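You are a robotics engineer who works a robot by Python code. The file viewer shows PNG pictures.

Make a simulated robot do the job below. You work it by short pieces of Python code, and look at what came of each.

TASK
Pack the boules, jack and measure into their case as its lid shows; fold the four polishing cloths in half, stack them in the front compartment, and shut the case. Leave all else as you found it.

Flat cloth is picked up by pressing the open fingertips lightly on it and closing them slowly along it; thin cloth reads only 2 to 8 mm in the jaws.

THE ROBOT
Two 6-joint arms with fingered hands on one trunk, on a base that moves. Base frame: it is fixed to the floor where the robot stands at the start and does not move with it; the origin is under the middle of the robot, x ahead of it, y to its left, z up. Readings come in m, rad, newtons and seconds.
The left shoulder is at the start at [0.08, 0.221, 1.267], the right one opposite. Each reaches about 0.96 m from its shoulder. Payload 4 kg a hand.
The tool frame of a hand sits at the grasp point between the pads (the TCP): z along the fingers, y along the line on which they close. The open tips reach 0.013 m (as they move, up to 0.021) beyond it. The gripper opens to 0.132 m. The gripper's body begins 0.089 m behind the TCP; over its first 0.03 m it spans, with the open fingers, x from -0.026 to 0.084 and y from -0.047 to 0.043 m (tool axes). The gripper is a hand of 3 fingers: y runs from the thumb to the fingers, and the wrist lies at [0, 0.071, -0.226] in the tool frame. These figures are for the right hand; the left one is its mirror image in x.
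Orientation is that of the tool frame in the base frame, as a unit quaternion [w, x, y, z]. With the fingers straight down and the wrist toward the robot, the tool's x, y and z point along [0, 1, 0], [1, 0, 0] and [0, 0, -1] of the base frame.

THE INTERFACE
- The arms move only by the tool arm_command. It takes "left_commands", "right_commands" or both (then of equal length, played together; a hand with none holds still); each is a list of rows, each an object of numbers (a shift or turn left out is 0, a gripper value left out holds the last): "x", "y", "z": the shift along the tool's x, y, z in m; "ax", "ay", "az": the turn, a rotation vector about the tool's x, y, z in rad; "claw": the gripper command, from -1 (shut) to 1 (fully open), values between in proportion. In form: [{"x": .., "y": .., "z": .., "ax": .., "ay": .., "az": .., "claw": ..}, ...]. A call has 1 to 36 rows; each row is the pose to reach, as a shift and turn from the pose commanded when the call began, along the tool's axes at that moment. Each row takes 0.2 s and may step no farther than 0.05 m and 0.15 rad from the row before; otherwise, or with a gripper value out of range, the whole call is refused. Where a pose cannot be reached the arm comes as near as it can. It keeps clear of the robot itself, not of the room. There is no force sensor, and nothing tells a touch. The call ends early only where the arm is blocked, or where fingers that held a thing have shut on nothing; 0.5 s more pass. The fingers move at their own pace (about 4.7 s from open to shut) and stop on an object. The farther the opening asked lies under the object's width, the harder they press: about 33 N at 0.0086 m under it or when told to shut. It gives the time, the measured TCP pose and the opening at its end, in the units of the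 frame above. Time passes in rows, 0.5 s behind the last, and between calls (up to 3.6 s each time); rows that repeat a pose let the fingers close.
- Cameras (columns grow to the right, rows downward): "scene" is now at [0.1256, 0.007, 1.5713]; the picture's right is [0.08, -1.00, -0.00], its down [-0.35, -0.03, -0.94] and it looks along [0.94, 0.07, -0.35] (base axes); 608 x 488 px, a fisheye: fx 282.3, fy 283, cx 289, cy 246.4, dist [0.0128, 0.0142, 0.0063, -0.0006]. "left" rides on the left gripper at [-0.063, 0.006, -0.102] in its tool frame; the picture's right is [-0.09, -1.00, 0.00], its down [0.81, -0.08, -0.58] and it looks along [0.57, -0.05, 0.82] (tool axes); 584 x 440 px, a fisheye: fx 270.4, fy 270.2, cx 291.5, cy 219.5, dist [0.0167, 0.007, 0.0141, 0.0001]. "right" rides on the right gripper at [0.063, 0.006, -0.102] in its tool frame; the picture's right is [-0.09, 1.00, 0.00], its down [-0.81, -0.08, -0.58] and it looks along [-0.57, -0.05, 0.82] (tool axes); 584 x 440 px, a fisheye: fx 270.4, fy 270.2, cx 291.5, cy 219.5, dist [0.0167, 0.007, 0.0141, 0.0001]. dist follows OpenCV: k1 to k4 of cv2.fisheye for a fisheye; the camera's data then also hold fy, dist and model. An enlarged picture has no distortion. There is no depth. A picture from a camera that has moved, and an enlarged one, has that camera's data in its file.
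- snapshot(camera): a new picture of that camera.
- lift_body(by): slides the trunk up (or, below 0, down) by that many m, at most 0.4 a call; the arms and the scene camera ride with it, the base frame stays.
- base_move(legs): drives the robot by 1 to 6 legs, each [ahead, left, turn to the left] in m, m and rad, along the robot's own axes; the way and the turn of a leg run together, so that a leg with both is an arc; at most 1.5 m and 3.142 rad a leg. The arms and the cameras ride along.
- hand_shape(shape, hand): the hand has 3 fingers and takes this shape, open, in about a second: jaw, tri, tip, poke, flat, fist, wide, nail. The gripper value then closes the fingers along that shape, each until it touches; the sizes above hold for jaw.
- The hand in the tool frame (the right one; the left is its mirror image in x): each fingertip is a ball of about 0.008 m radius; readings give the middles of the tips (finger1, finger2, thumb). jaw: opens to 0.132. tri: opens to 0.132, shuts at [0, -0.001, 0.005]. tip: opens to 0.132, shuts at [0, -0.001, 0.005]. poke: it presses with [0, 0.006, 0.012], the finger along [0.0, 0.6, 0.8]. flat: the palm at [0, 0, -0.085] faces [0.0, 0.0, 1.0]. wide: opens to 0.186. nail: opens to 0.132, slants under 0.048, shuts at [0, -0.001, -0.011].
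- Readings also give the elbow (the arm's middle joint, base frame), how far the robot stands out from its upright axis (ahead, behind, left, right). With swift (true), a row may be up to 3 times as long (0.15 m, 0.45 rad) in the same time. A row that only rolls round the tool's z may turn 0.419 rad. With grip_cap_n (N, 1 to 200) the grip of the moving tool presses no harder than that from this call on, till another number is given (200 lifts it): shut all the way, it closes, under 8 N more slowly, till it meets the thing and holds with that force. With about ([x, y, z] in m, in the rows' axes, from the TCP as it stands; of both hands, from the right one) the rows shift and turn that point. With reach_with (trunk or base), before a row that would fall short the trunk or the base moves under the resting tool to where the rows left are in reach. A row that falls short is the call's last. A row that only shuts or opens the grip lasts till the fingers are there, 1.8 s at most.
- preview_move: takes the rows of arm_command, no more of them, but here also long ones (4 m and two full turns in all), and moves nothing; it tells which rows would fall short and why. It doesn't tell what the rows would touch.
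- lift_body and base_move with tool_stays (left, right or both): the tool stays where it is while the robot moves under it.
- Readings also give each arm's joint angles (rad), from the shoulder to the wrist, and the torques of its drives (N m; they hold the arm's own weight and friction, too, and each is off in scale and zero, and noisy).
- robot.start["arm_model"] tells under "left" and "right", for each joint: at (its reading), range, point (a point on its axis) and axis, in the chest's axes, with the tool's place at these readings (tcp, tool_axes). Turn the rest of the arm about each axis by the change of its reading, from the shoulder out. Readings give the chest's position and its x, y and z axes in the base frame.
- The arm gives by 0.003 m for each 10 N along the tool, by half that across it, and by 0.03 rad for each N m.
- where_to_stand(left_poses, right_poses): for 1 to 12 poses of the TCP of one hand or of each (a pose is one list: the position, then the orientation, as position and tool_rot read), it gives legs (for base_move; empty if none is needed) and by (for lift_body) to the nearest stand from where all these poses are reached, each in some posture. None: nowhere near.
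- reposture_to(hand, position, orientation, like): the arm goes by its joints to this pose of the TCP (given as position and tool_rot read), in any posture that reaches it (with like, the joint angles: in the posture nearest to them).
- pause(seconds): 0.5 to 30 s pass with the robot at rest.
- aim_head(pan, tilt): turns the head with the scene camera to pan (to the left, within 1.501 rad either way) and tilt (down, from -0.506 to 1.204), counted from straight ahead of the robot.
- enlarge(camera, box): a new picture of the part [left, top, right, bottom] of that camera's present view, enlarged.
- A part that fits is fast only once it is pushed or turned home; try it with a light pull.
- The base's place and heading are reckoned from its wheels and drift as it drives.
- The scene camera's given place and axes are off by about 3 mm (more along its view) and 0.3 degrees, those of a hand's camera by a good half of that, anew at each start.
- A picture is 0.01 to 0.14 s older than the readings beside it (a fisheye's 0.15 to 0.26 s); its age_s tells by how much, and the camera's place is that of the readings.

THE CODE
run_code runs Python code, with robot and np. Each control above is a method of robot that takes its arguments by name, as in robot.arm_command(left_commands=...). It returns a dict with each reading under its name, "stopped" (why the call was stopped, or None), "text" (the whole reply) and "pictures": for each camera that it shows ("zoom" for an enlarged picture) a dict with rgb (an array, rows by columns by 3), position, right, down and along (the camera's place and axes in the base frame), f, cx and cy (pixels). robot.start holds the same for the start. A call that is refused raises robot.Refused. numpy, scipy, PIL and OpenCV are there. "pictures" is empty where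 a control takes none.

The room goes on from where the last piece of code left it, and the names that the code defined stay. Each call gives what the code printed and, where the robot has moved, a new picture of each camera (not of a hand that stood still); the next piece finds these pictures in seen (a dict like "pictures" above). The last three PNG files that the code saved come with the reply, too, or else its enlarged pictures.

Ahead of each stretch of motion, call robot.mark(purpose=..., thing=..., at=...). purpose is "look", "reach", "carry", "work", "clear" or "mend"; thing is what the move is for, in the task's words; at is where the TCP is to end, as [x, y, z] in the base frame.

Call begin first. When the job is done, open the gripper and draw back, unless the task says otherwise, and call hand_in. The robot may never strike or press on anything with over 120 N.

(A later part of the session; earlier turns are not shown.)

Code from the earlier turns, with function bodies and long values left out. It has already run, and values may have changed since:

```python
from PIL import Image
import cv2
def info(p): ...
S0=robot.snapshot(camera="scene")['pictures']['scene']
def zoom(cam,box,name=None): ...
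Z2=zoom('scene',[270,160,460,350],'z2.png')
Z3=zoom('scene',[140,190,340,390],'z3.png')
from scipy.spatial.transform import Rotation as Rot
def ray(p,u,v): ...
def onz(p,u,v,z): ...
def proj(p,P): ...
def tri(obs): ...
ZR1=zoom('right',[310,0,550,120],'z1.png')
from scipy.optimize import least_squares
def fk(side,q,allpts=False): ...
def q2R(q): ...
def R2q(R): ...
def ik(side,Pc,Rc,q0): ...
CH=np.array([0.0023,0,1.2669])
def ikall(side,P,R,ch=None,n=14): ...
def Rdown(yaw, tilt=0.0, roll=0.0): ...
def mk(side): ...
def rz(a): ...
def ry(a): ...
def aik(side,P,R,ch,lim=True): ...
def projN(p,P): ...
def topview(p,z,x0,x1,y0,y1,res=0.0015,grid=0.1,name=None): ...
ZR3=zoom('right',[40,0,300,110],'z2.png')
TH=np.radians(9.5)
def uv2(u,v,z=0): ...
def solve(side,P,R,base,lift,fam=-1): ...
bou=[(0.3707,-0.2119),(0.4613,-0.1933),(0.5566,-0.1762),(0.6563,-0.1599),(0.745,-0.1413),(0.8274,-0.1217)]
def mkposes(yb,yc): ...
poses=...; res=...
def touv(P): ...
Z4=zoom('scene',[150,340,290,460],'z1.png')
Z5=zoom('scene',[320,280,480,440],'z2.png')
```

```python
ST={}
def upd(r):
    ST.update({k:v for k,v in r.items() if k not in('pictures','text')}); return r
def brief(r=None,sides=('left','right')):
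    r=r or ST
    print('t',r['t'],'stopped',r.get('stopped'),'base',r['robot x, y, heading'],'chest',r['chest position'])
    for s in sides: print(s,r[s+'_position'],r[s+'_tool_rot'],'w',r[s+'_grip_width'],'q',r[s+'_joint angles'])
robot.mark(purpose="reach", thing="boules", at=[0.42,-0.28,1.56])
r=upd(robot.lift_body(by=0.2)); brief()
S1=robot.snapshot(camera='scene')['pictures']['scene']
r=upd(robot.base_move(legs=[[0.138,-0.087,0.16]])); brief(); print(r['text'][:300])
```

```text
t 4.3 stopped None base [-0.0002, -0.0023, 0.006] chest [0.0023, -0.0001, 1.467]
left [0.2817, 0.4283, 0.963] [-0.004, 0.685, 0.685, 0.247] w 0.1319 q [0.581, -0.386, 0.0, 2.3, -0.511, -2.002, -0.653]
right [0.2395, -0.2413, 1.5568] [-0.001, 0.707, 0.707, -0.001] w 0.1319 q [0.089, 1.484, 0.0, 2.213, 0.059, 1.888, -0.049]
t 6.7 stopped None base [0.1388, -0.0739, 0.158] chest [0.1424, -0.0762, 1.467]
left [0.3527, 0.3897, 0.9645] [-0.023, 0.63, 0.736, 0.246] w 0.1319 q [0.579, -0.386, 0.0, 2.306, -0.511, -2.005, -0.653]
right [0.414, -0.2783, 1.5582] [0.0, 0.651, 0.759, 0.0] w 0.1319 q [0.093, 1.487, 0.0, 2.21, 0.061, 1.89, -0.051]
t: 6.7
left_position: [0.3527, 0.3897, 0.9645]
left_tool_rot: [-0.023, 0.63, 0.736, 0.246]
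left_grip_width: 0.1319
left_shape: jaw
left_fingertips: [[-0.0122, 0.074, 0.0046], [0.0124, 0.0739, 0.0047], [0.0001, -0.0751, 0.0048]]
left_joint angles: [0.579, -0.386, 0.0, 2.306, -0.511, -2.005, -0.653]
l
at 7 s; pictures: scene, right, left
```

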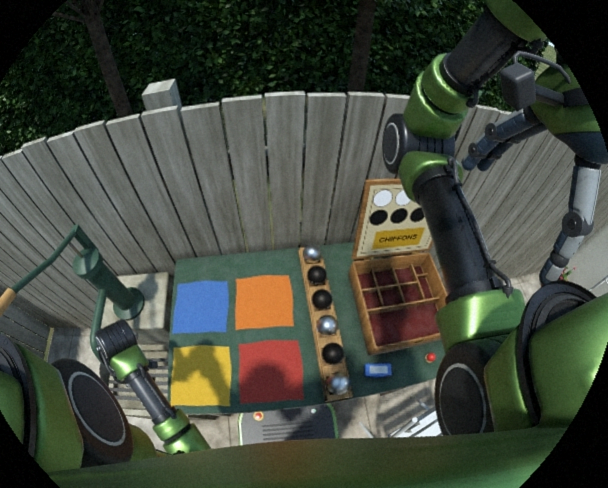

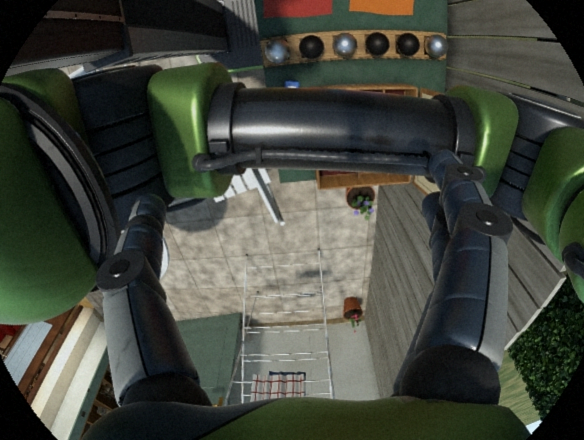

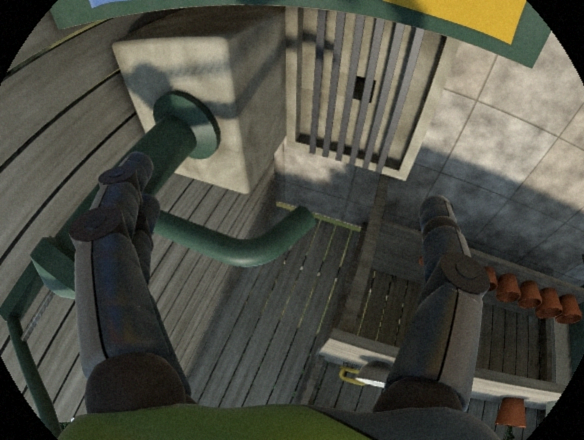

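```python
S2=robot.snapshot(camera='scene')['pictures']['scene']; R2=robot.snapshot(camera='right')['pictures']['right']; L2=robot.snapshot(camera='left')['pictures']['left']
A1=zoom('scene',[345,170,445,270],'z1.png'); print(info(A1))
A2=zoom('scene',[340,245,460,385],'z2.png'); print(info(A2),A2['rgb'].shape)
A3=zoom('scene',[250,240,420,410],'z3.png'); print(info(A3))
```

```text
{'position': [0.2448, -0.0675, 1.7205], 'right': [0.0547, -0.9985, 0.0003], 'down': [-0.8122, -0.0447, -0.5817], 'along': [0.5809, 0.0316, -0.8134], 'f': 1422.0, 'cx': -286.7, 'cy': 456.6, 'age_s': 0.204}
{'position': [0.2448, -0.0675, 1.7205], 'right': [0.0547, -0.9985, 0.0003], 'down': [-0.8122, -0.0447, -0.5817], 'along': [0.5809, 0.0316, -0.8134], 'f': 991.2, 'cx': -159.2, 'cy': 5.6, 'age_s': 0.204} (608, 608, 3)
{'position': [0.2448, -0.0675, 1.7205], 'right': [0.0547, -0.9985, 0.0003], 'down': [-0.8122, -0.0447, -0.5817], 'along': [0.5809, 0.0316, -0.8134], 'f': 838.0, 'cx': 133.3, 'cy': 20.0, 'age_s': 0.204}
at 7 s; pictures: z1.png, z2.png, z3.png
```

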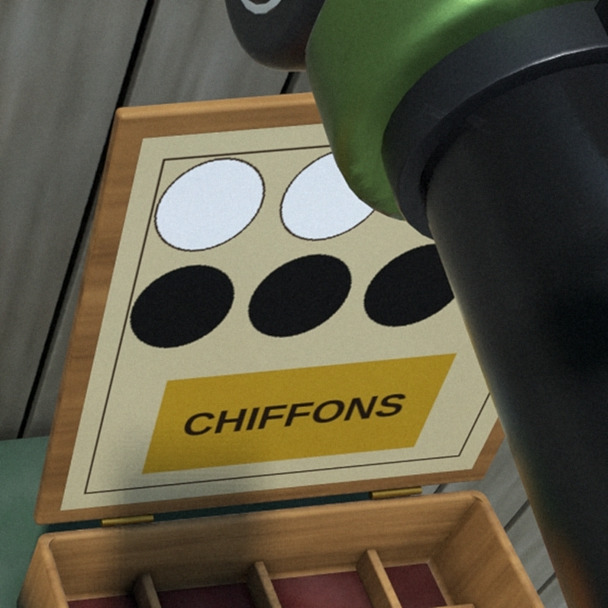

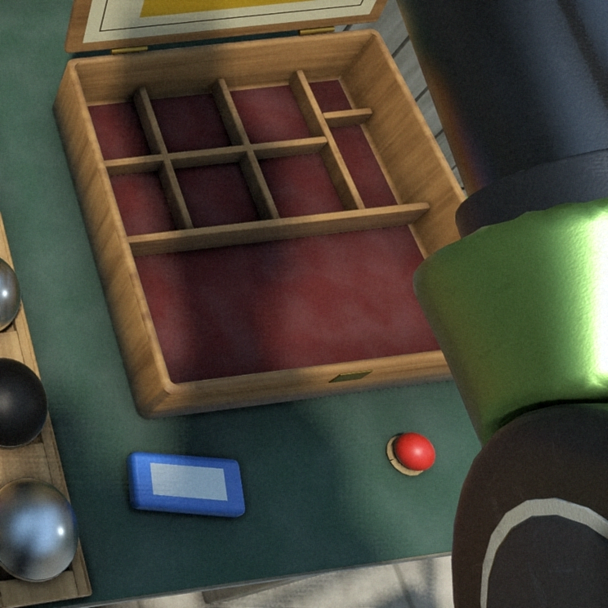

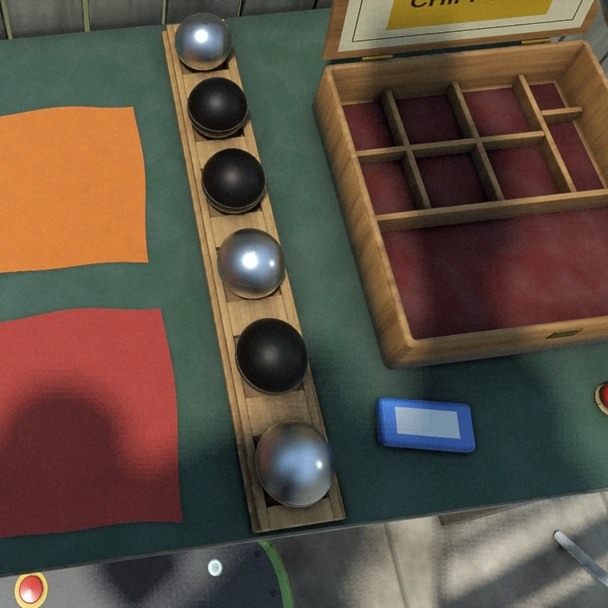

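```python
B1=zoom('right',[255,20,355,75],'z1.png'); B2=zoom('right',[355,15,455,70],'z2.png')
bp=[(294,463),(272,355),(251,263),(234,180),(217,107),(204,41)]
for u,v in bp: print(onz(A3,u,v,0.845))
def base(): return ST['robot x, y, heading']
def lift(): return ST['chest position'][2]-CH[2]
P=onz(A3,*bp[0],0.845)
for yaw in(115,125,135,144):
    print(yaw,[ (np.round(q,2),round(m,2)) for q,m in [solve('right',P+[0,0,dz],Rdown(np.radians(yaw)),base(),lift()) for dz in(0,0.1)]])
```

```text
[ 0.3714 -0.2108  0.845 ]
[ 0.4669 -0.1943  0.845 ]
[ 0.5596 -0.1759  0.845 ]
[ 0.6543 -0.1593  0.845 ]
[ 0.7478 -0.1404  0.845 ]
[ 0.8424 -0.1243  0.845 ]
115 [(array([-0.82, -0.6 ,  0.  ,  2.09, -0.61, -1.85, -1.09]), np.float64(0.16)), (array([-0.82, -0.61,  0.  ,  2.38, -0.68, -2.07, -1.27]), np.float64(-0.07))]
125 [(array([-0.86, -0.63,  0.  ,  2.1 , -0.65, -1.75, -1.19]), np.float64(0.26)), (array([-0.86, -0.64,  0.  ,  2.4 , -0.7 , -1.97, -1.38]), np.float64(0.03))]
135 [(array([-0.89, -0.66,  0.  ,  2.11, -0.67, -1.65, -1.3 ]), np.float64(0.36)), (array([-0.89, -0.68,  0.  ,  2.42, -0.71, -1.86, -1.48]), np.float64(0.15))]
144 [(array([-0.9 , -0.69,  0.  ,  2.13, -0.69, -1.54, -1.4 ]), np.float64(0.44)), (array([-0.9 , -0.72,  0.  ,  2.43, -0.71, -1.75, -1.57]), np.float64(0.14))]
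at 7 s; pictures: z1.png, z2.png
```

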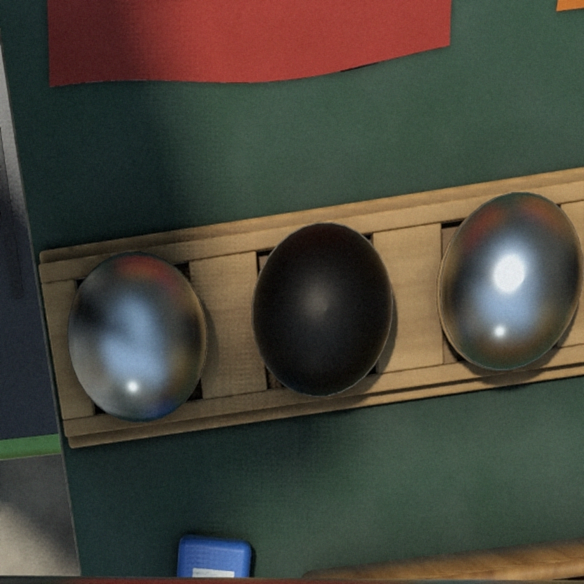

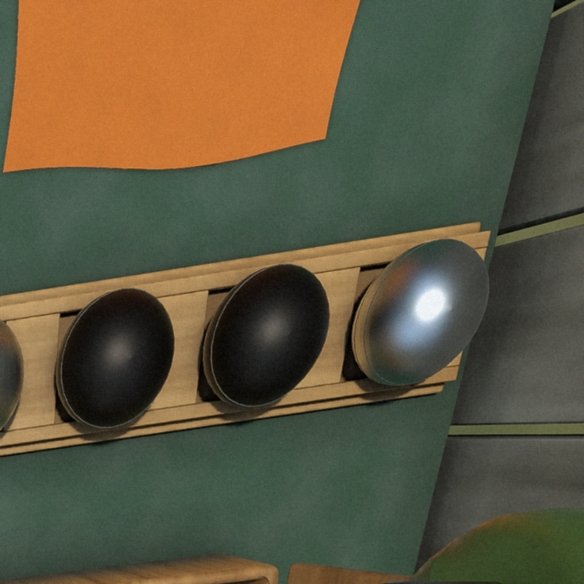

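```python
Pt=np.array([0.56,-0.176,0.97]); Rt=Rdown(np.radians(135))
q,m=solve('right',Pt,Rt,base(),lift()); print(q,m)
robot.mark(purpose="reach", thing="silver boule", at=Pt.tolist())
try:
    r=upd(robot.reposture_to(hand='right',position=Pt.tolist(),orientation=R2q(Rt),like=q.tolist())); brief()
except robot.Refused as e: print('refused',e)
```

```text
[-0.3792 -0.1777  0.      2.1649 -0.6857 -1.7363 -2.0246] 0.2708410088368216
t 15.5 stopped None base [0.1388, -0.0739, 0.158] chest [0.1424, -0.0762, 1.467]
left [0.3535, 0.3898, 0.9644] [-0.023, 0.63, 0.736, 0.246] w 0.1319 q [0.576, -0.384, 0.0, 2.304, -0.511, -2.007, -0.651]
right [0.5597, -0.1763, 0.9696] [0.001, -0.383, 0.924, -0.001] w 0.1319 q [-0.398, -0.182, 0.0, 2.169, -0.691, -1.742, -2.014]
at 16 s; pictures: scene, right
```

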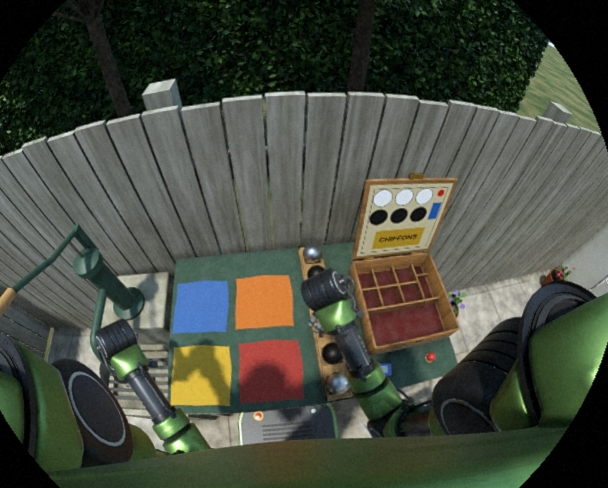

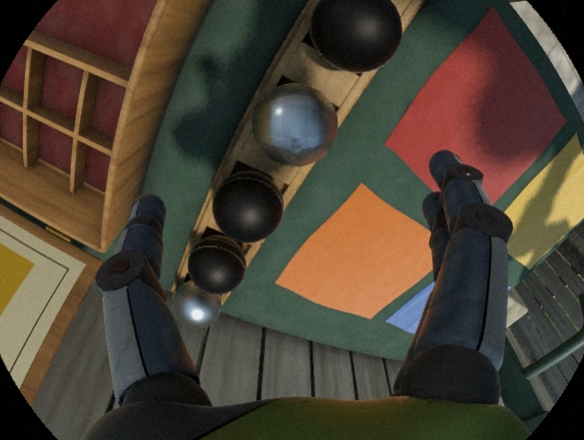

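```python
S3=robot.snapshot(camera='scene')['pictures']['scene']; R3=robot.snapshot(camera='right')['pictures']['right']
C1=zoom('scene',[350,165,465,280],'z1.png'); print(info(C1))
C2=zoom('scene',[345,245,465,365],'z2.png'); print(info(C2))
C3=zoom('right',[0,0,200,280],'z3.png'); print(info(C3),C3['rgb'].shape)
```

```text
{'position': [0.2448, -0.0675, 1.7205], 'right': [0.0547, -0.9985, 0.0003], 'down': [-0.8121, -0.0446, -0.5818], 'along': [0.5809, 0.0316, -0.8134], 'f': 1181.3, 'cx': -259.8, 'cy': 423.3, 'age_s': 0.202}
{'position': [0.2448, -0.0675, 1.7205], 'right': [0.0547, -0.9985, 0.0003], 'down': [-0.8121, -0.0446, -0.5818], 'along': [0.5809, 0.0316, -0.8134], 'f': 1086.1, 'cx': -218.6, 'cy': 29.2, 'age_s': 0.202}
{'position': [0.5105, -0.2166, 1.0711], 'right': [-0.6396, 0.7688, -0.0035], 'down': [0.6272, 0.5245, 0.5757], 'along': [0.4444, 0.366, -0.8176], 'f': 233.5, 'cx': 500.6, 'cy': 500.6, 'age_s': 0.201} (584, 584, 3)
at 16 s; pictures: z1.png, z2.png, z3.png
```

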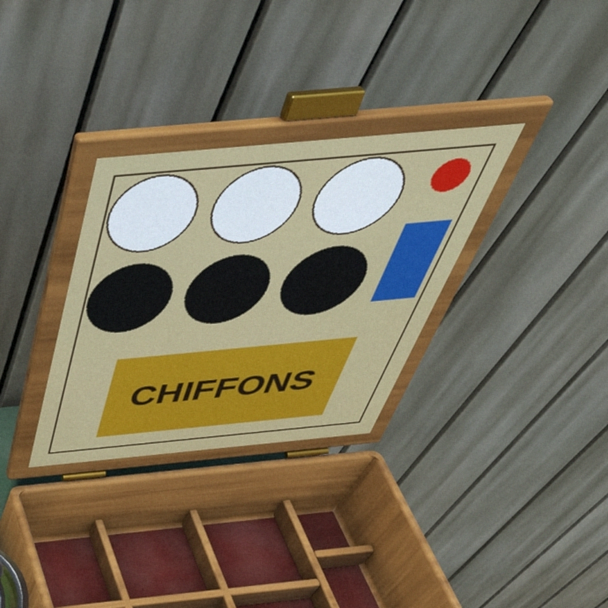

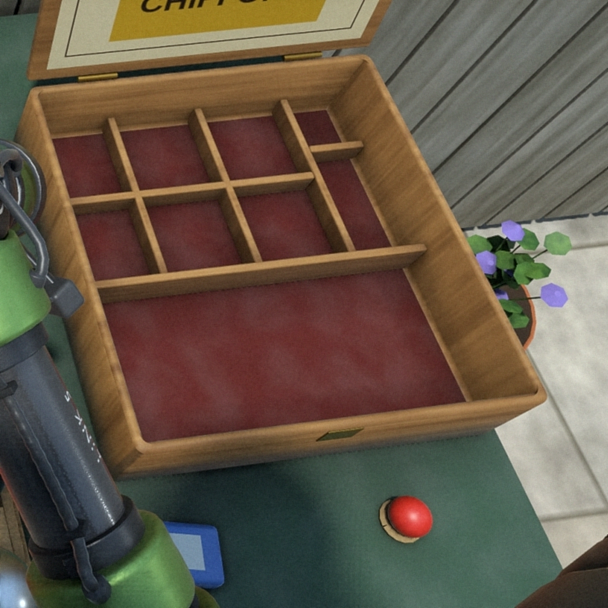

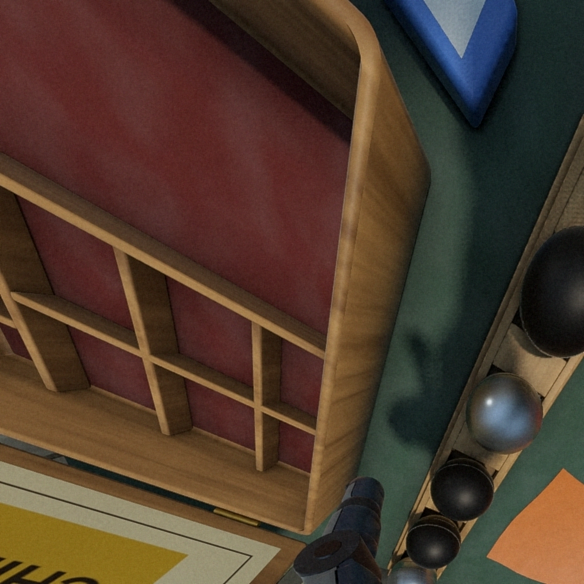

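```python
for n,a,b in [('x1',(135,194),(258,403)),('x2',(227,185),(145,353)),('T',(314,175),(10,296)),('d1',(110,119),(259,470)),('d2',(197,110),(166,434)),('d3',(284,100),(50,389)),('rimBL',(35,91),(306,529)),('rimFL',(141,445),(364,30)),('floor d2 back L',(188,124),(191,431)),('hinge',(98,76),(236,517))]:
    print(n,tri([(C2,*a),(C3,*b)]))
def fitball(p,u,v,rpx,show=None):
    # cone fit to the strongest radial edges
    im=cv2.GaussianBlur(p['rgb'].astype(np.float32),(0,0),1.0); pts=[]
    o,d0=ray(p,u,v); o,d1=ray(p,u+rpx,v); a0=np.arccos(d0@d1)
    for it in range(3):
        e1=np.cross(d0,[0.3,0.5,0.1]); e1/=np.linalg.norm(e1); e2=np.cross(d0,e1); D=[]; pts=[]
        w=(0.22,0.1,0.06)[it]
        for ph in np.linspace(0,2*np.pi,90,endpoint=False):
            an=a0*np.linspace(1-w,1+w,41); dd=np.cos(an)[:,None]*d0+np.sin(an)[:,None]*(np.cos(ph)*e1+np.sin(ph)*e2)
            uu,vv=projN(p,o+dd)
            if uu.min()<1 or vv.min()<1 or uu.max()>im.shape[1]-2 or vv.max()>im.shape[0]-2: continue
            c=cv2.remap(im,uu[None].astype(np.float32),vv[None].astype(np.float32),cv2.INTER_LINEAR)[0]
            g=np.linalg.norm(np.gradient(c,axis=0),axis=1); j=np.argmax(g); D.append(dd[j]); pts.append((uu[j],vv[j]))
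        D=np.array(D)
        def f(x):
            d=d0+x[0]*e1+x[1]*e2; d/=np.linalg.norm(d); return (np.arccos(D@d)-x[2])/a0
        s=least_squares(f,[0,0,a0],loss='cauchy',f_scale=0.015); d0=d0+s.x[0]*e1+s.x[1]*e2; d0/=np.linalg.norm(d0); a0=s.x[2]
    if show:
        I=p['rgb'].copy()
        e1=np.cross(d0,[0.3,0.5,0.1]); e1/=np.linalg.norm(e1); e2=np.cross(d0,e1)
        for ph in np.linspace(0,2*np.pi,60):
            uu,vv=proj(p,o+np.cos(a0)*d0+np.sin(a0)*(np.cos(ph)*e1+np.sin(ph)*e2)); cv2.circle(I,(int(round(uu)),int(round(vv))),1,(255,0,255),-1)
        Image.fromarray(I).save(show)
    return o,d0,a0
def trirays(rs):
    A=np.zeros((3,3));b=np.zeros(3)
    for o,d,*_ in rs: M=np.eye(3)-np.outer(d,d);A+=M;b+=M@o
    X=np.linalg.solve(A,b); return X,[round(float(np.linalg.norm(np.cross(X-r[0],r[1]))),4) for r in rs],[round(float(np.linalg.norm(X-r[0])*np.sin(r[2])),4) for r in rs]
BZ=zoom('right',[235,65,355,185],'z2.png')
fr=[fitball(R3,u,v,rr) for u,v,rr in[(357,30,44),(295,124,42),(248,205,35),(216,264,29),(197,305,23)]]
fs=[fitball(A3,u,v,rr) for (u,v),rr in zip(bp,(39,36,34,32,30,28))]
for i in range(5): print(i+1,trirays([fr[i],fs[i+1]]))
f=fitball(BZ,*proj(BZ,fr[1][0]+fr[1][1]),200,'z1.png'); print(trirays([f,fs[2]]))
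```

```text
x1 (array([ 0.7178, -0.371 ,  0.8173]), [0.0042, 0.0042])
x2 (array([ 0.7271, -0.4524,  0.826 ]), [0.0035, 0.0035])
T (array([ 0.7423, -0.5329,  0.8276]), [0.0021, 0.0021])
d1 (array([ 0.797 , -0.3545,  0.8227]), [0.0013, 0.0013])
d2 (array([ 0.8097, -0.4386,  0.8249]), [0.0017, 0.0017])
d3 (array([ 0.8239, -0.5242,  0.8262]), [0.0025, 0.0025])
rimBL (array([ 0.7949, -0.2731,  0.87  ]), [0.0005, 0.0005])
rimFL (array([ 0.4723, -0.3167,  0.8999]), [0.0012, 0.0012])
floor d2 back L (array([ 0.8047, -0.4324,  0.8089]), [0.0003, 0.0003])
hinge (array([ 0.8058, -0.3296,  0.883 ]), [0.001, 0.001])
1 (array([ 0.4641, -0.1928,  0.851 ]), [0.001, 0.001], [0.0342, 0.0356])
2 (array([ 0.5572, -0.1758,  0.8475]), [0.0018, 0.0018], [0.0356, 0.0359])
3 (array([ 0.6534, -0.1586,  0.8395]), [0.0011, 0.0011], [0.0365, 0.0375])
4 (array([ 0.7481, -0.1414,  0.8395]), [0.0009, 0.0009], [0.0364, 0.0381])
5 (array([ 0.8451, -0.1236,  0.8421]), [0.0009, 0.0009], [0.0384, 0.0364])
(array([ 0.5568, -0.1755,  0.849 ]), [0.0017, 0.0017], [0.0351, 0.0359])
at 16 s; pictures: z2.png, z1.png
```

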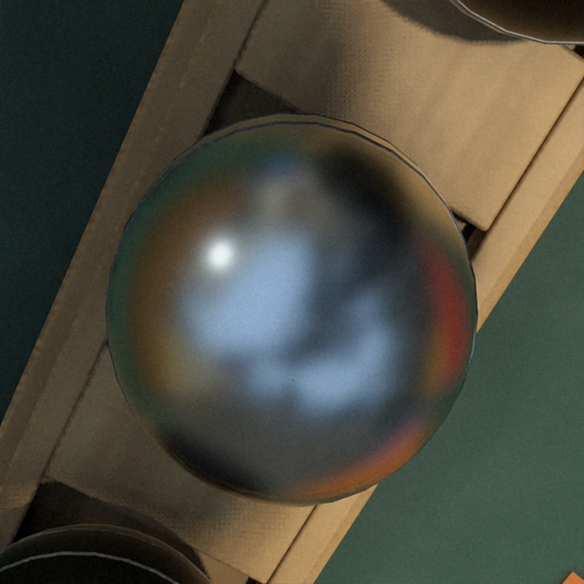

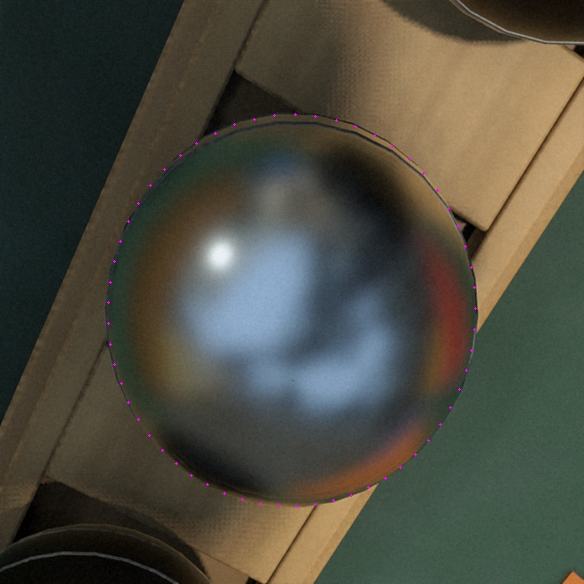

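```python
C4=zoom('scene',[348,248,408,308],'z1.png'); print(info(C4))
C5=zoom('scene',[395,248,455,308],'z2.png'); print(info(C5))
C6=zoom('right',[0,110,140,260],'z3.png'); print(info(C6))
```

```text
{'position': [0.2448, -0.0675, 1.7205], 'right': [0.0547, -0.9985, 0.0003], 'down': [-0.8121, -0.0446, -0.5818], 'along': [0.5809, 0.0316, -0.8134], 'f': 2268.1, 'cx': -451.6, 'cy': 31.2, 'age_s': 0.202}
{'position': [0.2448, -0.0675, 1.7205], 'right': [0.0547, -0.9985, 0.0003], 'down': [-0.8121, -0.0446, -0.5818], 'along': [0.5809, 0.0316, -0.8134], 'f': 2173.9, 'cx': -854.9, 'cy': 27.0, 'age_s': 0.202}
{'position': [0.5105, -0.2166, 1.0711], 'right': [-0.6396, 0.7688, -0.0035], 'down': [0.6272, 0.5245, 0.5757], 'along': [0.4444, 0.366, -0.8176], 'f': 495.0, 'cx': 893.8, 'cy': 401.5, 'age_s': 0.201}
at 16 s; pictures: z1.png, z2.png, z3.png
```

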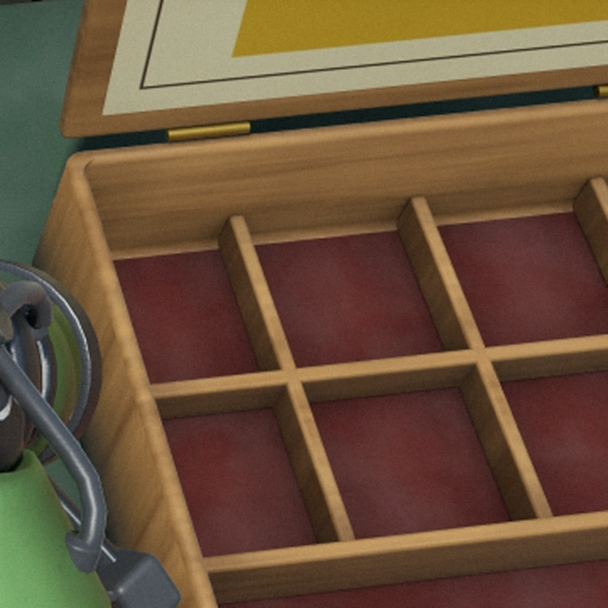

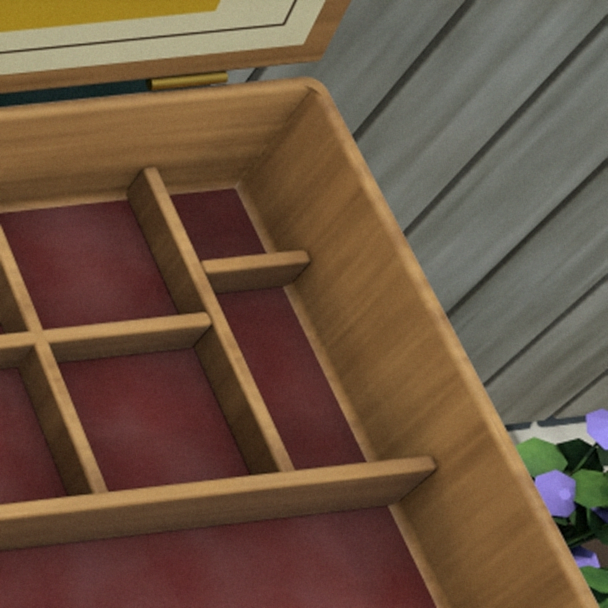

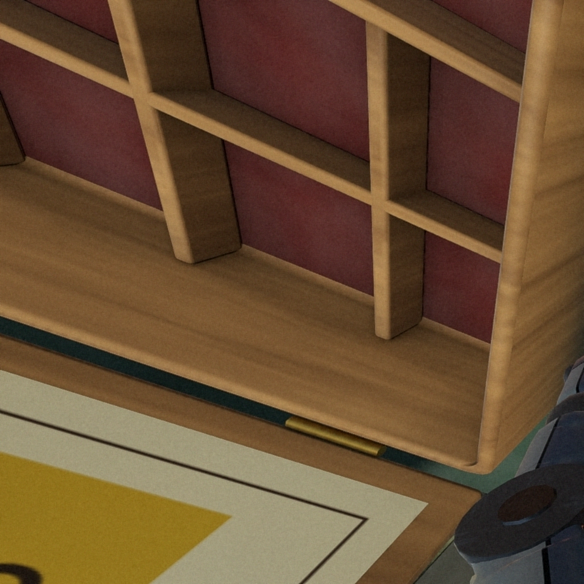

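```python
D1=zoom('scene',[160,260,320,420],'z1.png')
D2=zoom('right',[265,170,440,330],'z2.png')
D3=zoom('right',[375,0,584,200],'z3.png')
def cmask(rgb,col):
    h=cv2.cvtColor(cv2.GaussianBlur(np.ascontiguousarray(rgb),(0,0),0.8),cv2.COLOR_RGB2HSV).astype(int); H,S,V=h[...,0],h[...,1],h[...,2]
    if col=='red': m=((H<6)|(H>170))&(S>110)&(V>40)
    if col=='orange': m=(H>=7)&(H<=17)&(S>140)&(V>70)
    if col=='yellow': m=(H>=19)&(H<=33)&(S>140)&(V>60)
    if col=='blue': m=(H>=102)&(H<=120)&(S>110)&(V>60)
    m=cv2.morphologyEx(m.astype(np.uint8),cv2.MORPH_OPEN,np.ones((2,2),np.uint8))
    return m
def ccont(p,col):
    m=cmask(p['rgb'],col); cs,_=cv2.findContours(m,cv2.RETR_EXTERNAL,cv2.CHAIN_APPROX_NONE)
    return max(cs,key=cv2.contourArea)[:,0,:]
def ccorners(p,col,z=0.79):
    c=ccont(p,col); W=np.array([touv(onz(p,u,v,z)) for u,v in c]); out={}
    for n,d in(('FL',(1,1)),('FR',(1,-1)),('NR',(-1,-1)),('NL',(-1,1))):
        j=np.argmax(W[:,0]*d[0]+W[:,1]*d[1]); out[n]=(tuple(int(x) for x in c[j]),np.round(W[j][:2],4).tolist())
    return out
for col in('red','orange','yellow','blue'): print(col,ccorners(D1,col))
print(ccorners(D2,'orange')); print(ccorners(D3,'red'))
```

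```text
red {'FL': ((332, 273), [0.5052, 0.0314]), 'FR': ((519, 255), [0.502, -0.1668]), 'NR': ((541, 471), [0.3028, -0.1615]), 'NL': ((328, 494), [0.3064, 0.0358])}
orange {'FL': ((331, 61), [0.7598, 0.0317]), 'FR': ((490, 49), [0.755, -0.1636]), 'NR': ((506, 206), [0.5564, -0.1594]), 'NL': ((327, 222), [0.5603, 0.0366])}
yellow {'FL': ((107, 301), [0.5026, 0.2628]), 'FR': ((297, 283), [0.499, 0.0678]), 'NR': ((287, 506), [0.3012, 0.073]), 'NL': ((64, 532), [0.3035, 0.2719])}
blue {'FL': ((135, 81), [0.7585, 0.2666]), 'FR': ((300, 68), [0.7543, 0.0692]), 'NR': ((293, 231), [0.5545, 0.0732]), 'NL': ((105, 248), [0.5584, 0.2729])}
{'FL': ((294, 465), [0.7504, 0.0116]), 'FR': ((37, 372), [0.7563, -0.1576]), 'NR': ((287, 79), [0.5524, -0.1536]), 'NL': ((532, 333), [0.6029, 0.0454])}
{'FL': ((238, 583), [0.4616, 0.043]), 'FR': ((85, 522), [0.4968, -0.1581]), 'NR': ((307, 259), [0.2925, -0.1533]), 'NL': ((383, 470), [0.3243, 0.0421])}
at 16 s; pictures: z1.png, z2.png, z3.png
```

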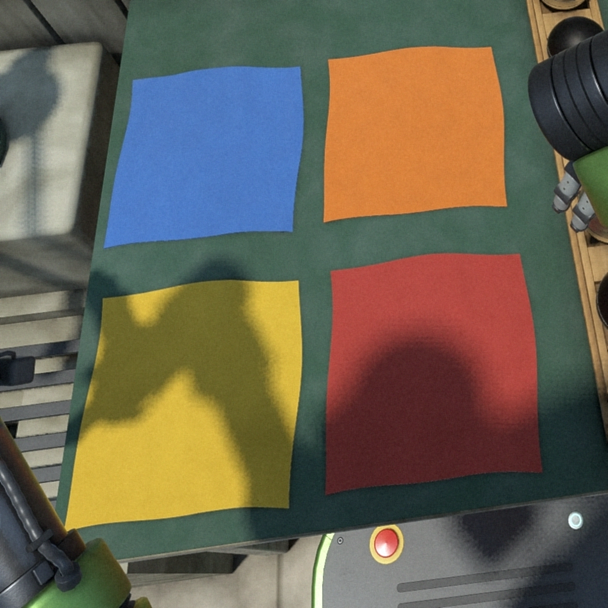

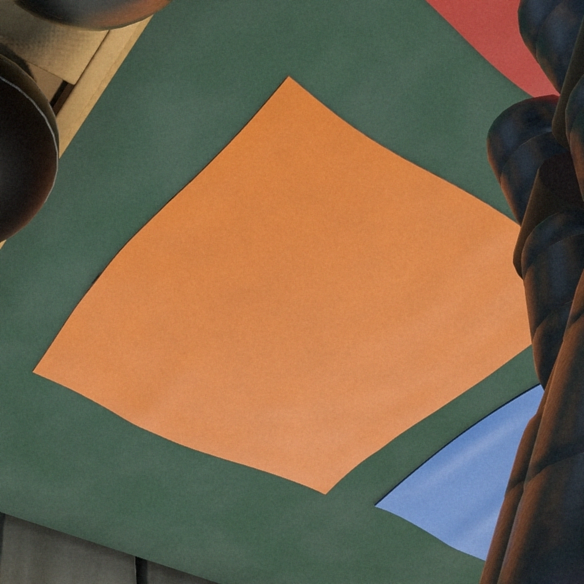

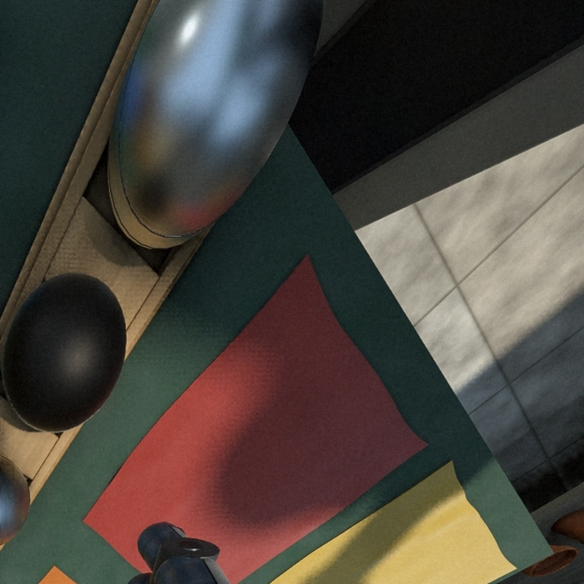

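```python
def corr(p,c,odo=None):
    R=np.array([p['right'],p['down'],p['along']]).T; pos=np.array(p['position'])+R@c[:3]; R=R@Rot.from_rotvec(c[3:]).as_matrix()
    if odo is not None: Q=rz(odo[2]); pos=Q@pos+[odo[0],odo[1],0]; R=Q@R
    q=dict(p); q.update(position=pos,right=R[:,0],down=R[:,1],along=R[:,2]); return q
PAR=dict(X0=0.787,Y0=-0.28,th=0.15,p=0.0845,t=0.006,W=0.30,D=0.31,zf=0.80,zd=0.828,zm=0.835,zr=0.885,aj=0.05,am=0.167,tw=0.008,zt=0.79,zb=0.841,rb=0.0365)
def cpt(m,a,b,z): return np.array([m['X0'],m['Y0'],0])+rz(m['th'])@np.array([-a,-b,0])+[0,0,z]
def feat(m,n):
    p,t=m['p'],m['t']; d=lambda i:i*p-t/2
    T={'d1':(0,d(1),m['zd']),'d2':(0,d(2),m['zd']),'d3':(0,d(3),m['zd']),'x1':(d(1),d(1),m['zd']),'x2':(d(1),d(2),m['zd']),'T':(d(1),d(3)-t/2,m['zd']),
    'BL':(0,0,m['zr']),'BR':(0,m['W'],m['zr']),'FL':(m['D'],0,m['zr']),'FR':(m['D'],m['W'],m['zr']),'jR':(m['aj'],m['W'],m['zd']),'jL':(m['aj'],d(3)+t/2,m['zd']),'mR':(m['am'],m['W'],m['zm']),
    'f2':(0,d(2)-t/2,m['zf']),'f1':(0,d(1)-t/2,m['zf']),'fx1':(d(1)+t/2,d(1)-t/2,m['zf']),'fx2':(d(1)+t/2,d(2)-t/2,m['zf']),'fm':(m['am']+t/2,m['W'],m['zf']),
    'oFL':(m['D']+m['tw'],-m['tw'],m['zt']),'oFR':(m['D']+m['tw'],m['W']+m['tw'],m['zt'])}
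    return cpt(m,*T[n])
# (pic, cam, old base?, name, u, v, sigma px)
OBS=[(C4,'s',0,n,u,v,s) for n,u,v,s in[('d1',236,216,2),('d2',418,198,2),('d3',598,178,2),('x1',291,375,2),('x2',479,355,2),('BL',87,165,3),('fx1',272,406,2),('fx2',459,386,2),('f1',219,247,3),('f2',398,228,3)]]
OBS+=[(C5,'s',0,n,u,v,s) for n,u,v,s in[('d3',151,168,2),('x2',38,337,2),('jR',308,255,3),('jL',203,265,3),('BR',312,91,3),('mR',433,461,3),('T',205,317,3),('fm',392,505,3)]]
OBS+=[(C6,'r',0,n,u,v,s) for n,u,v,s in[('x1',380,201,2),('x2',141,98,2),('d1',383,339,2),('d2',184,262,2),('f2',241,246,3),('f1',421,319,3),('BL',477,466,3),('fx1',427,190,2),('fx2',213,91,2)]]
OBS+=[(C2,'s',0,n,u,v,s) for n,u,v,s in[('FL',143,442,2),('FR',538,393,2),('oFL',116,480,3),('oFR',497,431,3)]]
OBS+=[(C3,'r',0,n,u,v,s) for n,u,v,s in[('FL',362,32,6),('oFL',433,176,5),('T',12,296,2),('d3',50,389,2)]]
TIE={'oNR':[(D1,'s',0,507,206.5),(D2,'r',0,288.5,76),(ZR1,'r',1,173,301),(Z3,'s',1,473,193)],'oFR':[(D1,'s',0,491,47.5),(D2,'r',0,33,372),(ZR1,'r',1,311,259),(Z3,'s',1,437,72)],
'oFL':[(D1,'s',0,329.5,60),(D2,'r',0,326,494),(ZR1,'r',1,380,4),(Z3,'s',1,288,99)],'bFR':[(D1,'s',0,301,67),(D2,'r',0,375,505),(Z3,'s',1,262,107)],
'rFR':[(D1,'s',0,520,254),(D3,'r',0,83,522),(ZR1,'r',1,139,319),(Z3,'s',1,493,229)],'rNR':[(D1,'s',0,542,472),(D3,'r',0,308,255),(ZR1,'r',1,21,354),(Z3,'s',1,545,399)],
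'rNL':[(D1,'s',0,326,494),(D3,'r',0,428,445),(Z3,'s',1,346,448)],'yNR':[(D1,'s',0,288,507),(D3,'r',0,453,461),(Z3,'s',1,311,465)],'yNL':[(D1,'s',0,63,533),(D3,'r',0,516,568),(Z3,'s',1,91,521)]}
def bobs(p,cam,i,f,s,sr): u,v=proj(p,f[0]+f[1]); return (p,cam,i,u,v,f[2],s,sr)
BOB=[bobs(A3,'s',i,fs[i],0.001,0.001) for i in range(6)]+[bobs(R3,'r',i+1,fr[i],0.003,0.003) for i in(0,2,3)]+[bobs(BZ,'r',2,f,0.001,0.001)]
def bundle(verbose=True):
    keys=list(PAR); tk=list(TIE)
    x0=np.r_[[PAR[k] for k in keys],np.zeros(21),np.array([onz(TIE[k][0][0],*TIE[k][0][3:5],0.79)[:2] for k in tk]).ravel(),np.array([onz(A3,u,v,0.841)[:2] for u,v in bp]).ravel()]
    n=len(keys)
    def un(x): return dict(zip(keys,x[:n])),{'s':x[n:n+6],'r':x[n+6:n+12],'l':x[n+12:n+18]},x[n+18:n+21],x[n+21:n+21+2*len(tk)].reshape(-1,2),x[-12:].reshape(-1,2)
    def F(x):
        m,c,odo,T,B=un(x); r=[]; cache={}
        def cp(p,cam,old):
            if id(p) not in cache: cache[id(p)]=corr(p,c[cam],odo if old else None)
            return cache[id(p)]
        for p,cam,old,nm,u,v,s in OBS: r+=list((proj(cp(p,cam,old),feat(m,nm))-[u,v])/s)
        for k,t in zip(tk,T):
            for p,cam,old,u,v in TIE[k]: r+=list((proj(cp(p,cam,old),[t[0],t[1],m['zt']+0.001])-[u,v])/1.5)
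        for p,cam,i,u,v,a,s,sr in BOB:
            o,d=ray(cp(p,cam,0),u,v); X=np.r_[B[i],m['zb']]-o; L=np.linalg.norm(X); r+=list(np.cross(X/L,d)/s); r.append((np.arcsin(m['rb']/L)-a)/sr)
        r+=list(c['s']/[.003,.003,.005,.005,.005,.005])+list(c['r']/[.0017,.0017,.003,.003,.003,.003])+list(c['l']/[.0017,.0017,.003,.003,.003,.003])+list(odo/[.005,.005,.01])
        r.append((m['t']-0.006)/0.001); r.append((m['am']-(2*m['p']-m['t']/2))/0.001)
        return np.array(r)
    s=least_squares(F,x0,loss='soft_l1',x_scale=0.001)
    m,c,odo,T,B=un(s.x); sd=np.sqrt(np.diag(np.linalg.pinv(s.jac.T@s.jac)))
    if verbose:
        print({k:(round(float(v),4),round(float(e),4)) for (k,v),e in zip(m.items(),sd)}); print(c,odo); print(B); print('rms',np.sqrt(np.mean(s.fun**2)),'big',[(i,round(float(v),1)) for i,v in enumerate(s.fun) if abs(v)>2.2])
    return m,c,dict(zip(tk,T)),B
M,CC,TT,BB=bundle()
```

```text
{'X0': (0.7774, 0.0025), 'Y0': (-0.2731, 0.0016), 'th': (0.169, 0.0037), 'p': (0.0852, 0.0007), 't': (0.007, 0.0008), 'W': (0.3073, 0.0023), 'D': (0.3068, 0.0022), 'zf': (0.8062, 0.0038), 'zd': (0.8294, 0.0036), 'zm': (0.8449, 0.0042), 'zr': (0.8875, 0.0035), 'aj': (0.0546, 0.0013), 'am': (0.1664, 0.0014), 'tw': (0.0061, 0.0019), 'zt': (0.8007, 0.0031), 'zb': (0.8436, 0.0034), 'rb': (0.036, 0.0004)}
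{'s': array([ 0.001 ,  0.002 ,  0.0003, -0.001 ,  0.0009,  0.0023]), 'r': array([-0.0018,  0.0003, -0.0006,  0.0014,  0.0007, -0.0002]), 'l': array([ 0.,  0., -0., -0., -0., -0.])} [ 0.0008  0.0007 -0.0002]
[[ 0.3684 -0.2106]
 [ 0.4629 -0.1942]
 [ 0.5572 -0.1767]
 [ 0.6502 -0.1605]
 [ 0.7434 -0.1435]
 [ 0.8396 -0.1246]]
rms 0.6528072384525774 big [(60, -3.0), (63, 2.8)]
at 16 s; pictures: none, as the robot has not moved
```

```python
from scipy.spatial.transform import Slerp
CMD={'right':[Pt.copy(),Rt.copy(),0.132],'left':[np.array(ST['left_position']),q2R(ST['left_tool_rot']),0.132]}
def resync(s): CMD[s][0]=np.array(ST[s+'_position']); CMD[s][1]=q2R(ST[s+'_tool_rot'])
def W(P=None,R=None,w=None,step=0.04,n=None,rstep=0.13): return dict(P=P,R=R,w=w,step=step,n=n,rstep=rstep)
def expand(s,wps,start=None):
    P0,R0_,w0=start or CMD[s]; out=[]
    for k in wps:
        P1=P0 if k['P'] is None else np.array(k['P'],float); R1=R0_ if k['R'] is None else k['R']; w1=w0 if k['w'] is None else k['w']
        rv=Rot.from_matrix(R0_.T@R1).as_rotvec()
        n=k['n'] or max(1,int(np.ceil(np.linalg.norm(P1-P0)/k['step']-1e-6)),int(np.ceil(np.linalg.norm(rv)/k['rstep']-1e-6)))
        for i in range(1,n+1): out.append((P0+(P1-P0)*i/n,R0_@Rot.from_rotvec(rv*i/n).as_matrix(),w1))
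        P0,R0_,w0=P1,R1,w1
    return out
def torows(s,seq):
    P0,R0_,_=CMD[s]; rows=[]
    for P,R,w in seq:
        d=R0_.T@(P-P0); a=Rot.from_matrix(R0_.T@R).as_rotvec()
        rows.append(dict(x=float(d[0]),y=float(d[1]),z=float(d[2]),ax=float(a[0]),ay=float(a[1]),az=float(a[2]),claw=float(np.clip(w/0.066-1,-1,1))))
    return rows
def margins(s,seq,lf=None):
    return np.array([solve(s,P,R,base(),lift() if lf is None else lf)[1] for P,R,w in seq])
def play(right=None,left=None,quiet=False,**kw):
    seqs={s:q for s,q in(('right',right),('left',left)) if q}
    N=max(len(q) for q in seqs.values())
    for s in seqs: seqs[s]=seqs[s]+[seqs[s][-1]]*(N-len(seqs[s]))
    for i in range(0,N,36):
        r=upd(robot.arm_command(**{s+'_commands':torows(s,q[i:i+36]) for s,q in seqs.items()},**kw))
        bad=False
        for s,q in seqs.items():
            CMD[s]=list(q[i:i+36][-1]); e=np.array(r[s+'_position'])-CMD[s][0]; ea=Rot.from_matrix(CMD[s][1].T@q2R(r[s+'_tool_rot'])).as_rotvec()
            if not quiet: print(s,'t',r['t'],'pos',r[s+'_position'],'err mm',np.round(e*1000,1),'ang',np.round(ea,3),'w',r[s+'_grip_width'],'q',r[s+'_joint angles'],'chest z',r['chest position'][2])
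            if r['stopped'] or np.linalg.norm(e)>0.012: bad=True
        if bad:
            print('STOPPED',r['stopped'],r['text'][:600]); raise RuntimeError('stopped')
    return r
def go(s,wps,**kw): return play(**{s:expand(s,wps)},**kw)
def snap(cam): return robot.snapshot(camera=cam)['pictures'][cam]
def tool(s): return np.array(ST[s+'_position']),q2R(ST[s+'_tool_rot'])
def onplane_tool(p,s,u,v,x):
    P,R=tool(s); o,d=ray(p,u,v); o=R.T@(o-P); d=R.T@d; return o+d*(x-o[0])/d[0]
Pg=np.array([0.5572,-0.1767,0.849])
robot.mark(purpose="reach", thing="silver boule", at=Pg.tolist())
r=go('right',[W(Pg+[0,0,0.04],w=0.098,step=0.03),W(Pg,step=0.015)])
R4=snap('right'); print(r['right_fingertips'])
```

```text
right t 17.3 pos [0.5568, -0.1772, 0.8489] err mm [-0.4 -0.5 -0.1] ang [ 0.005 -0.002 -0.   ] w 0.0971 q [-0.4, -0.23, 0.0, 1.857, -0.686, -1.464, -1.784] chest z 1.467
[[0.0116, 0.0563, 0.0056], [-0.0126, 0.056, 0.0056], [-0.0001, -0.058, 0.004]]
at 17 s; pictures: scene, right
```

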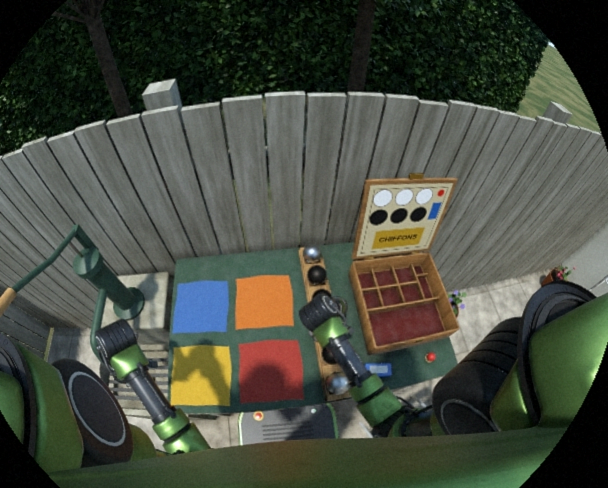

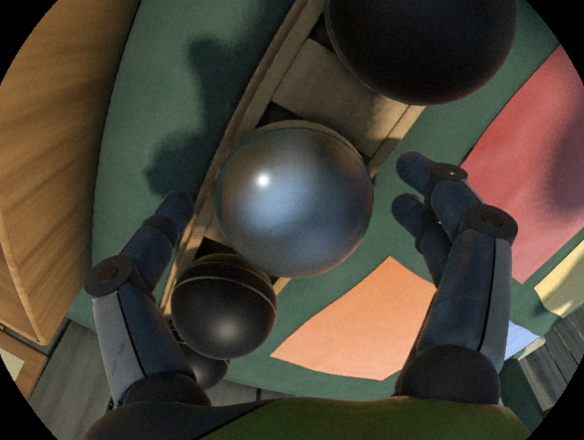

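```python
fa=fitball(R4,295,198,78,'z1.png'); fb=fitball(R4,224,305,52); fc=fitball(R4,421,15,92)
BOB+=[bobs(R4,'r',2,fa,0.002,0.001),bobs(R4,'r',3,fb,0.003,0.003),bobs(R4,'r',1,fc,0.004,0.004)]
M,CC,TT,BB=bundle()
def ballin(p,s,f):
    u,v=proj(p,f[0]+f[1]); o,d=ray(corr(p,CC[s[0]]),u,v); X=o+d*M['rb']/np.sin(f[2]); P,R=tool(s); return X,R.T@(X-P)
print(ballin(R4,'right',fa))
for t in r['right_fingertips']:
    P,R=tool('right'); print(proj(corr(R4,CC['r']),P+R@np.array(t)))
```

```text
{'X0': (0.7765, 0.0024), 'Y0': (-0.2725, 0.0015), 'th': (0.1695, 0.0038), 'p': (0.0851, 0.0006), 't': (0.007, 0.0008), 'W': (0.3069, 0.0021), 'D': (0.3064, 0.002), 'zf': (0.8072, 0.0036), 'zd': (0.8303, 0.0034), 'zm': (0.8458, 0.0041), 'zr': (0.8882, 0.0033), 'aj': (0.0545, 0.0012), 'am': (0.1662, 0.0013), 'tw': (0.0057, 0.0019), 'zt': (0.8, 0.0028), 'zb': (0.8432, 0.0024), 'rb': (0.0361, 0.0002)}
{'s': array([ 0.0006,  0.0023,  0.0005, -0.0011,  0.001 ,  0.0019]), 'r': array([-0.001 ,  0.0005, -0.0004,  0.0025, -0.0006, -0.0012]), 'l': array([-0.,  0., -0., -0.,  0., -0.])} [ 0.0007  0.0006 -0.0003]
[[ 0.3683 -0.2105]
 [ 0.463  -0.1941]
 [ 0.557  -0.1765]
 [ 0.6506 -0.1603]
 [ 0.7433 -0.1432]
 [ 0.8395 -0.1243]]
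rms 0.6577764123106509 big [(58, -2.2), (60, -3.6), (63, 2.5)]
(array([ 0.557 , -0.1768,  0.8433]), array([-0.0004,  0.0002,  0.0056]))
[412.9561 168.365 ]
[405.8946 212.1059]
[176.7415 210.3665]
at 17 s; pictures: z1.png
```

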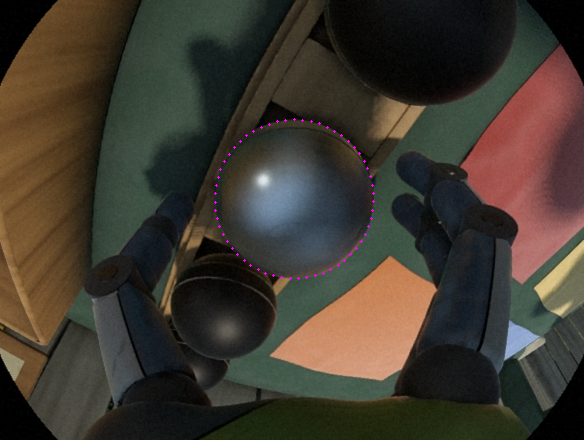

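```python
robot.mark(purpose="reach", thing="silver boule", at=(Pg-[0,0,0.002]).tolist())
r=go('right',[W(Pg-[0,0,0.002]),W(w=0.0,n=1)])
print(r['right_fingertips'],r['right_joint torques'])
R5=snap('right'); Image.fromarray(R5['rgb']).save('z1.png')
```

```text
right t 20.0 pos [0.5573, -0.177, 0.846] err mm [ 0.1 -0.3 -1. ] ang [ 0.005 -0.002 -0.   ] w 0.0629 q [-0.401, -0.229, 0.0, 1.848, -0.686, -1.457, -1.777] chest z 1.4669
[[0.0118, 0.0404, 0.0053], [-0.0121, 0.0409, 0.0054], [-0.0001, -0.039, 0.0033]] [1.64, 5.08, 1.54, 9.89, -0.27, -0.22, 0.11]
at 20 s; pictures: scene, right, z1.png
```

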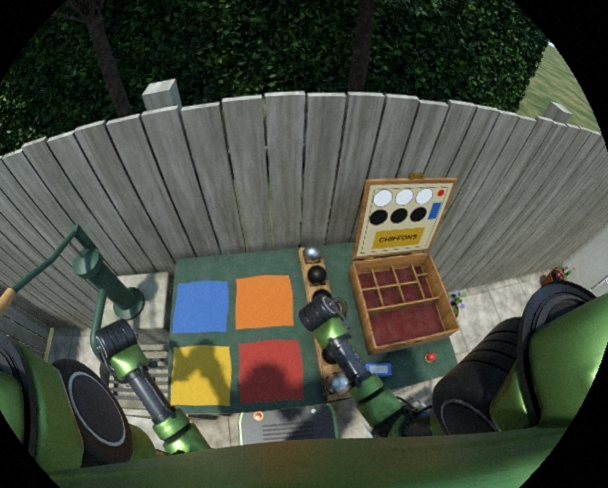

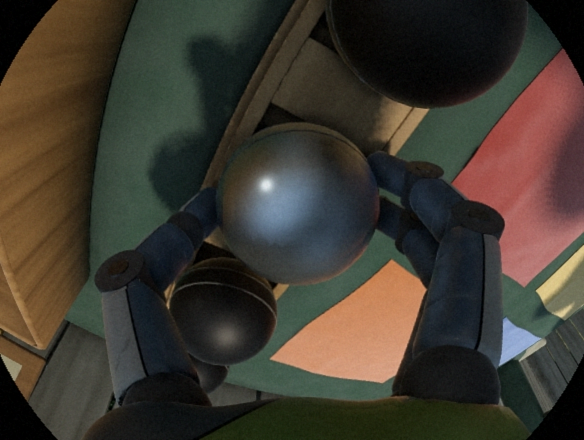

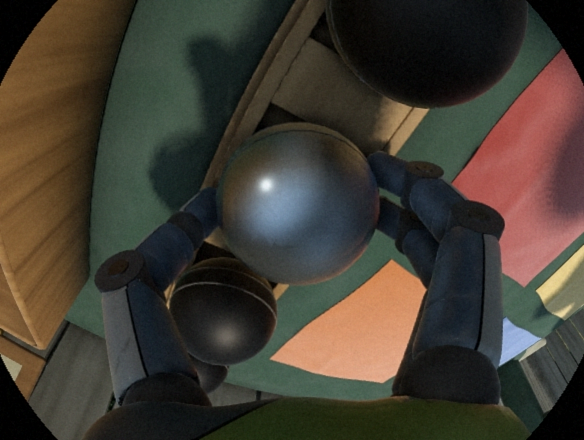

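```python
E1=zoom('right',[70,150,270,350],'z1.png'); E2=zoom('right',[340,130,540,330],'z2.png')
fa=fitball(R5,298,203,80); print(ballin(R5,'right',fa))
p=corr(R5,CC['r'])
for n,u,v,x in[('thumb knuckle',119,268,0.010),('thumb base',160,400,0.012),('f1 knuckle',477,216,0.022),('f1 distal',424,168,0.021),('f1 base',448,375,0.024),('thumb outer knuckle',96,280,0.005),('f1 outer',503,222,0.018)]:
    print(n,onplane_tool(p,'right',u,v,x))
```

```text
(array([ 0.5564, -0.1755,  0.8445]), array([-0.0004,  0.0018,  0.0015]))
thumb knuckle [ 0.01   -0.0586 -0.047 ]
thumb base [ 0.012  -0.026  -0.0882]
f1 knuckle [ 0.022   0.0538 -0.0483]
f1 distal [ 0.021   0.0517 -0.014 ]
f1 base [ 0.024   0.0246 -0.0895]
thumb outer knuckle [ 0.005  -0.0726 -0.0482]
f1 outer [ 0.018   0.0665 -0.0473]
at 20 s; pictures: z1.png, z2.png
```

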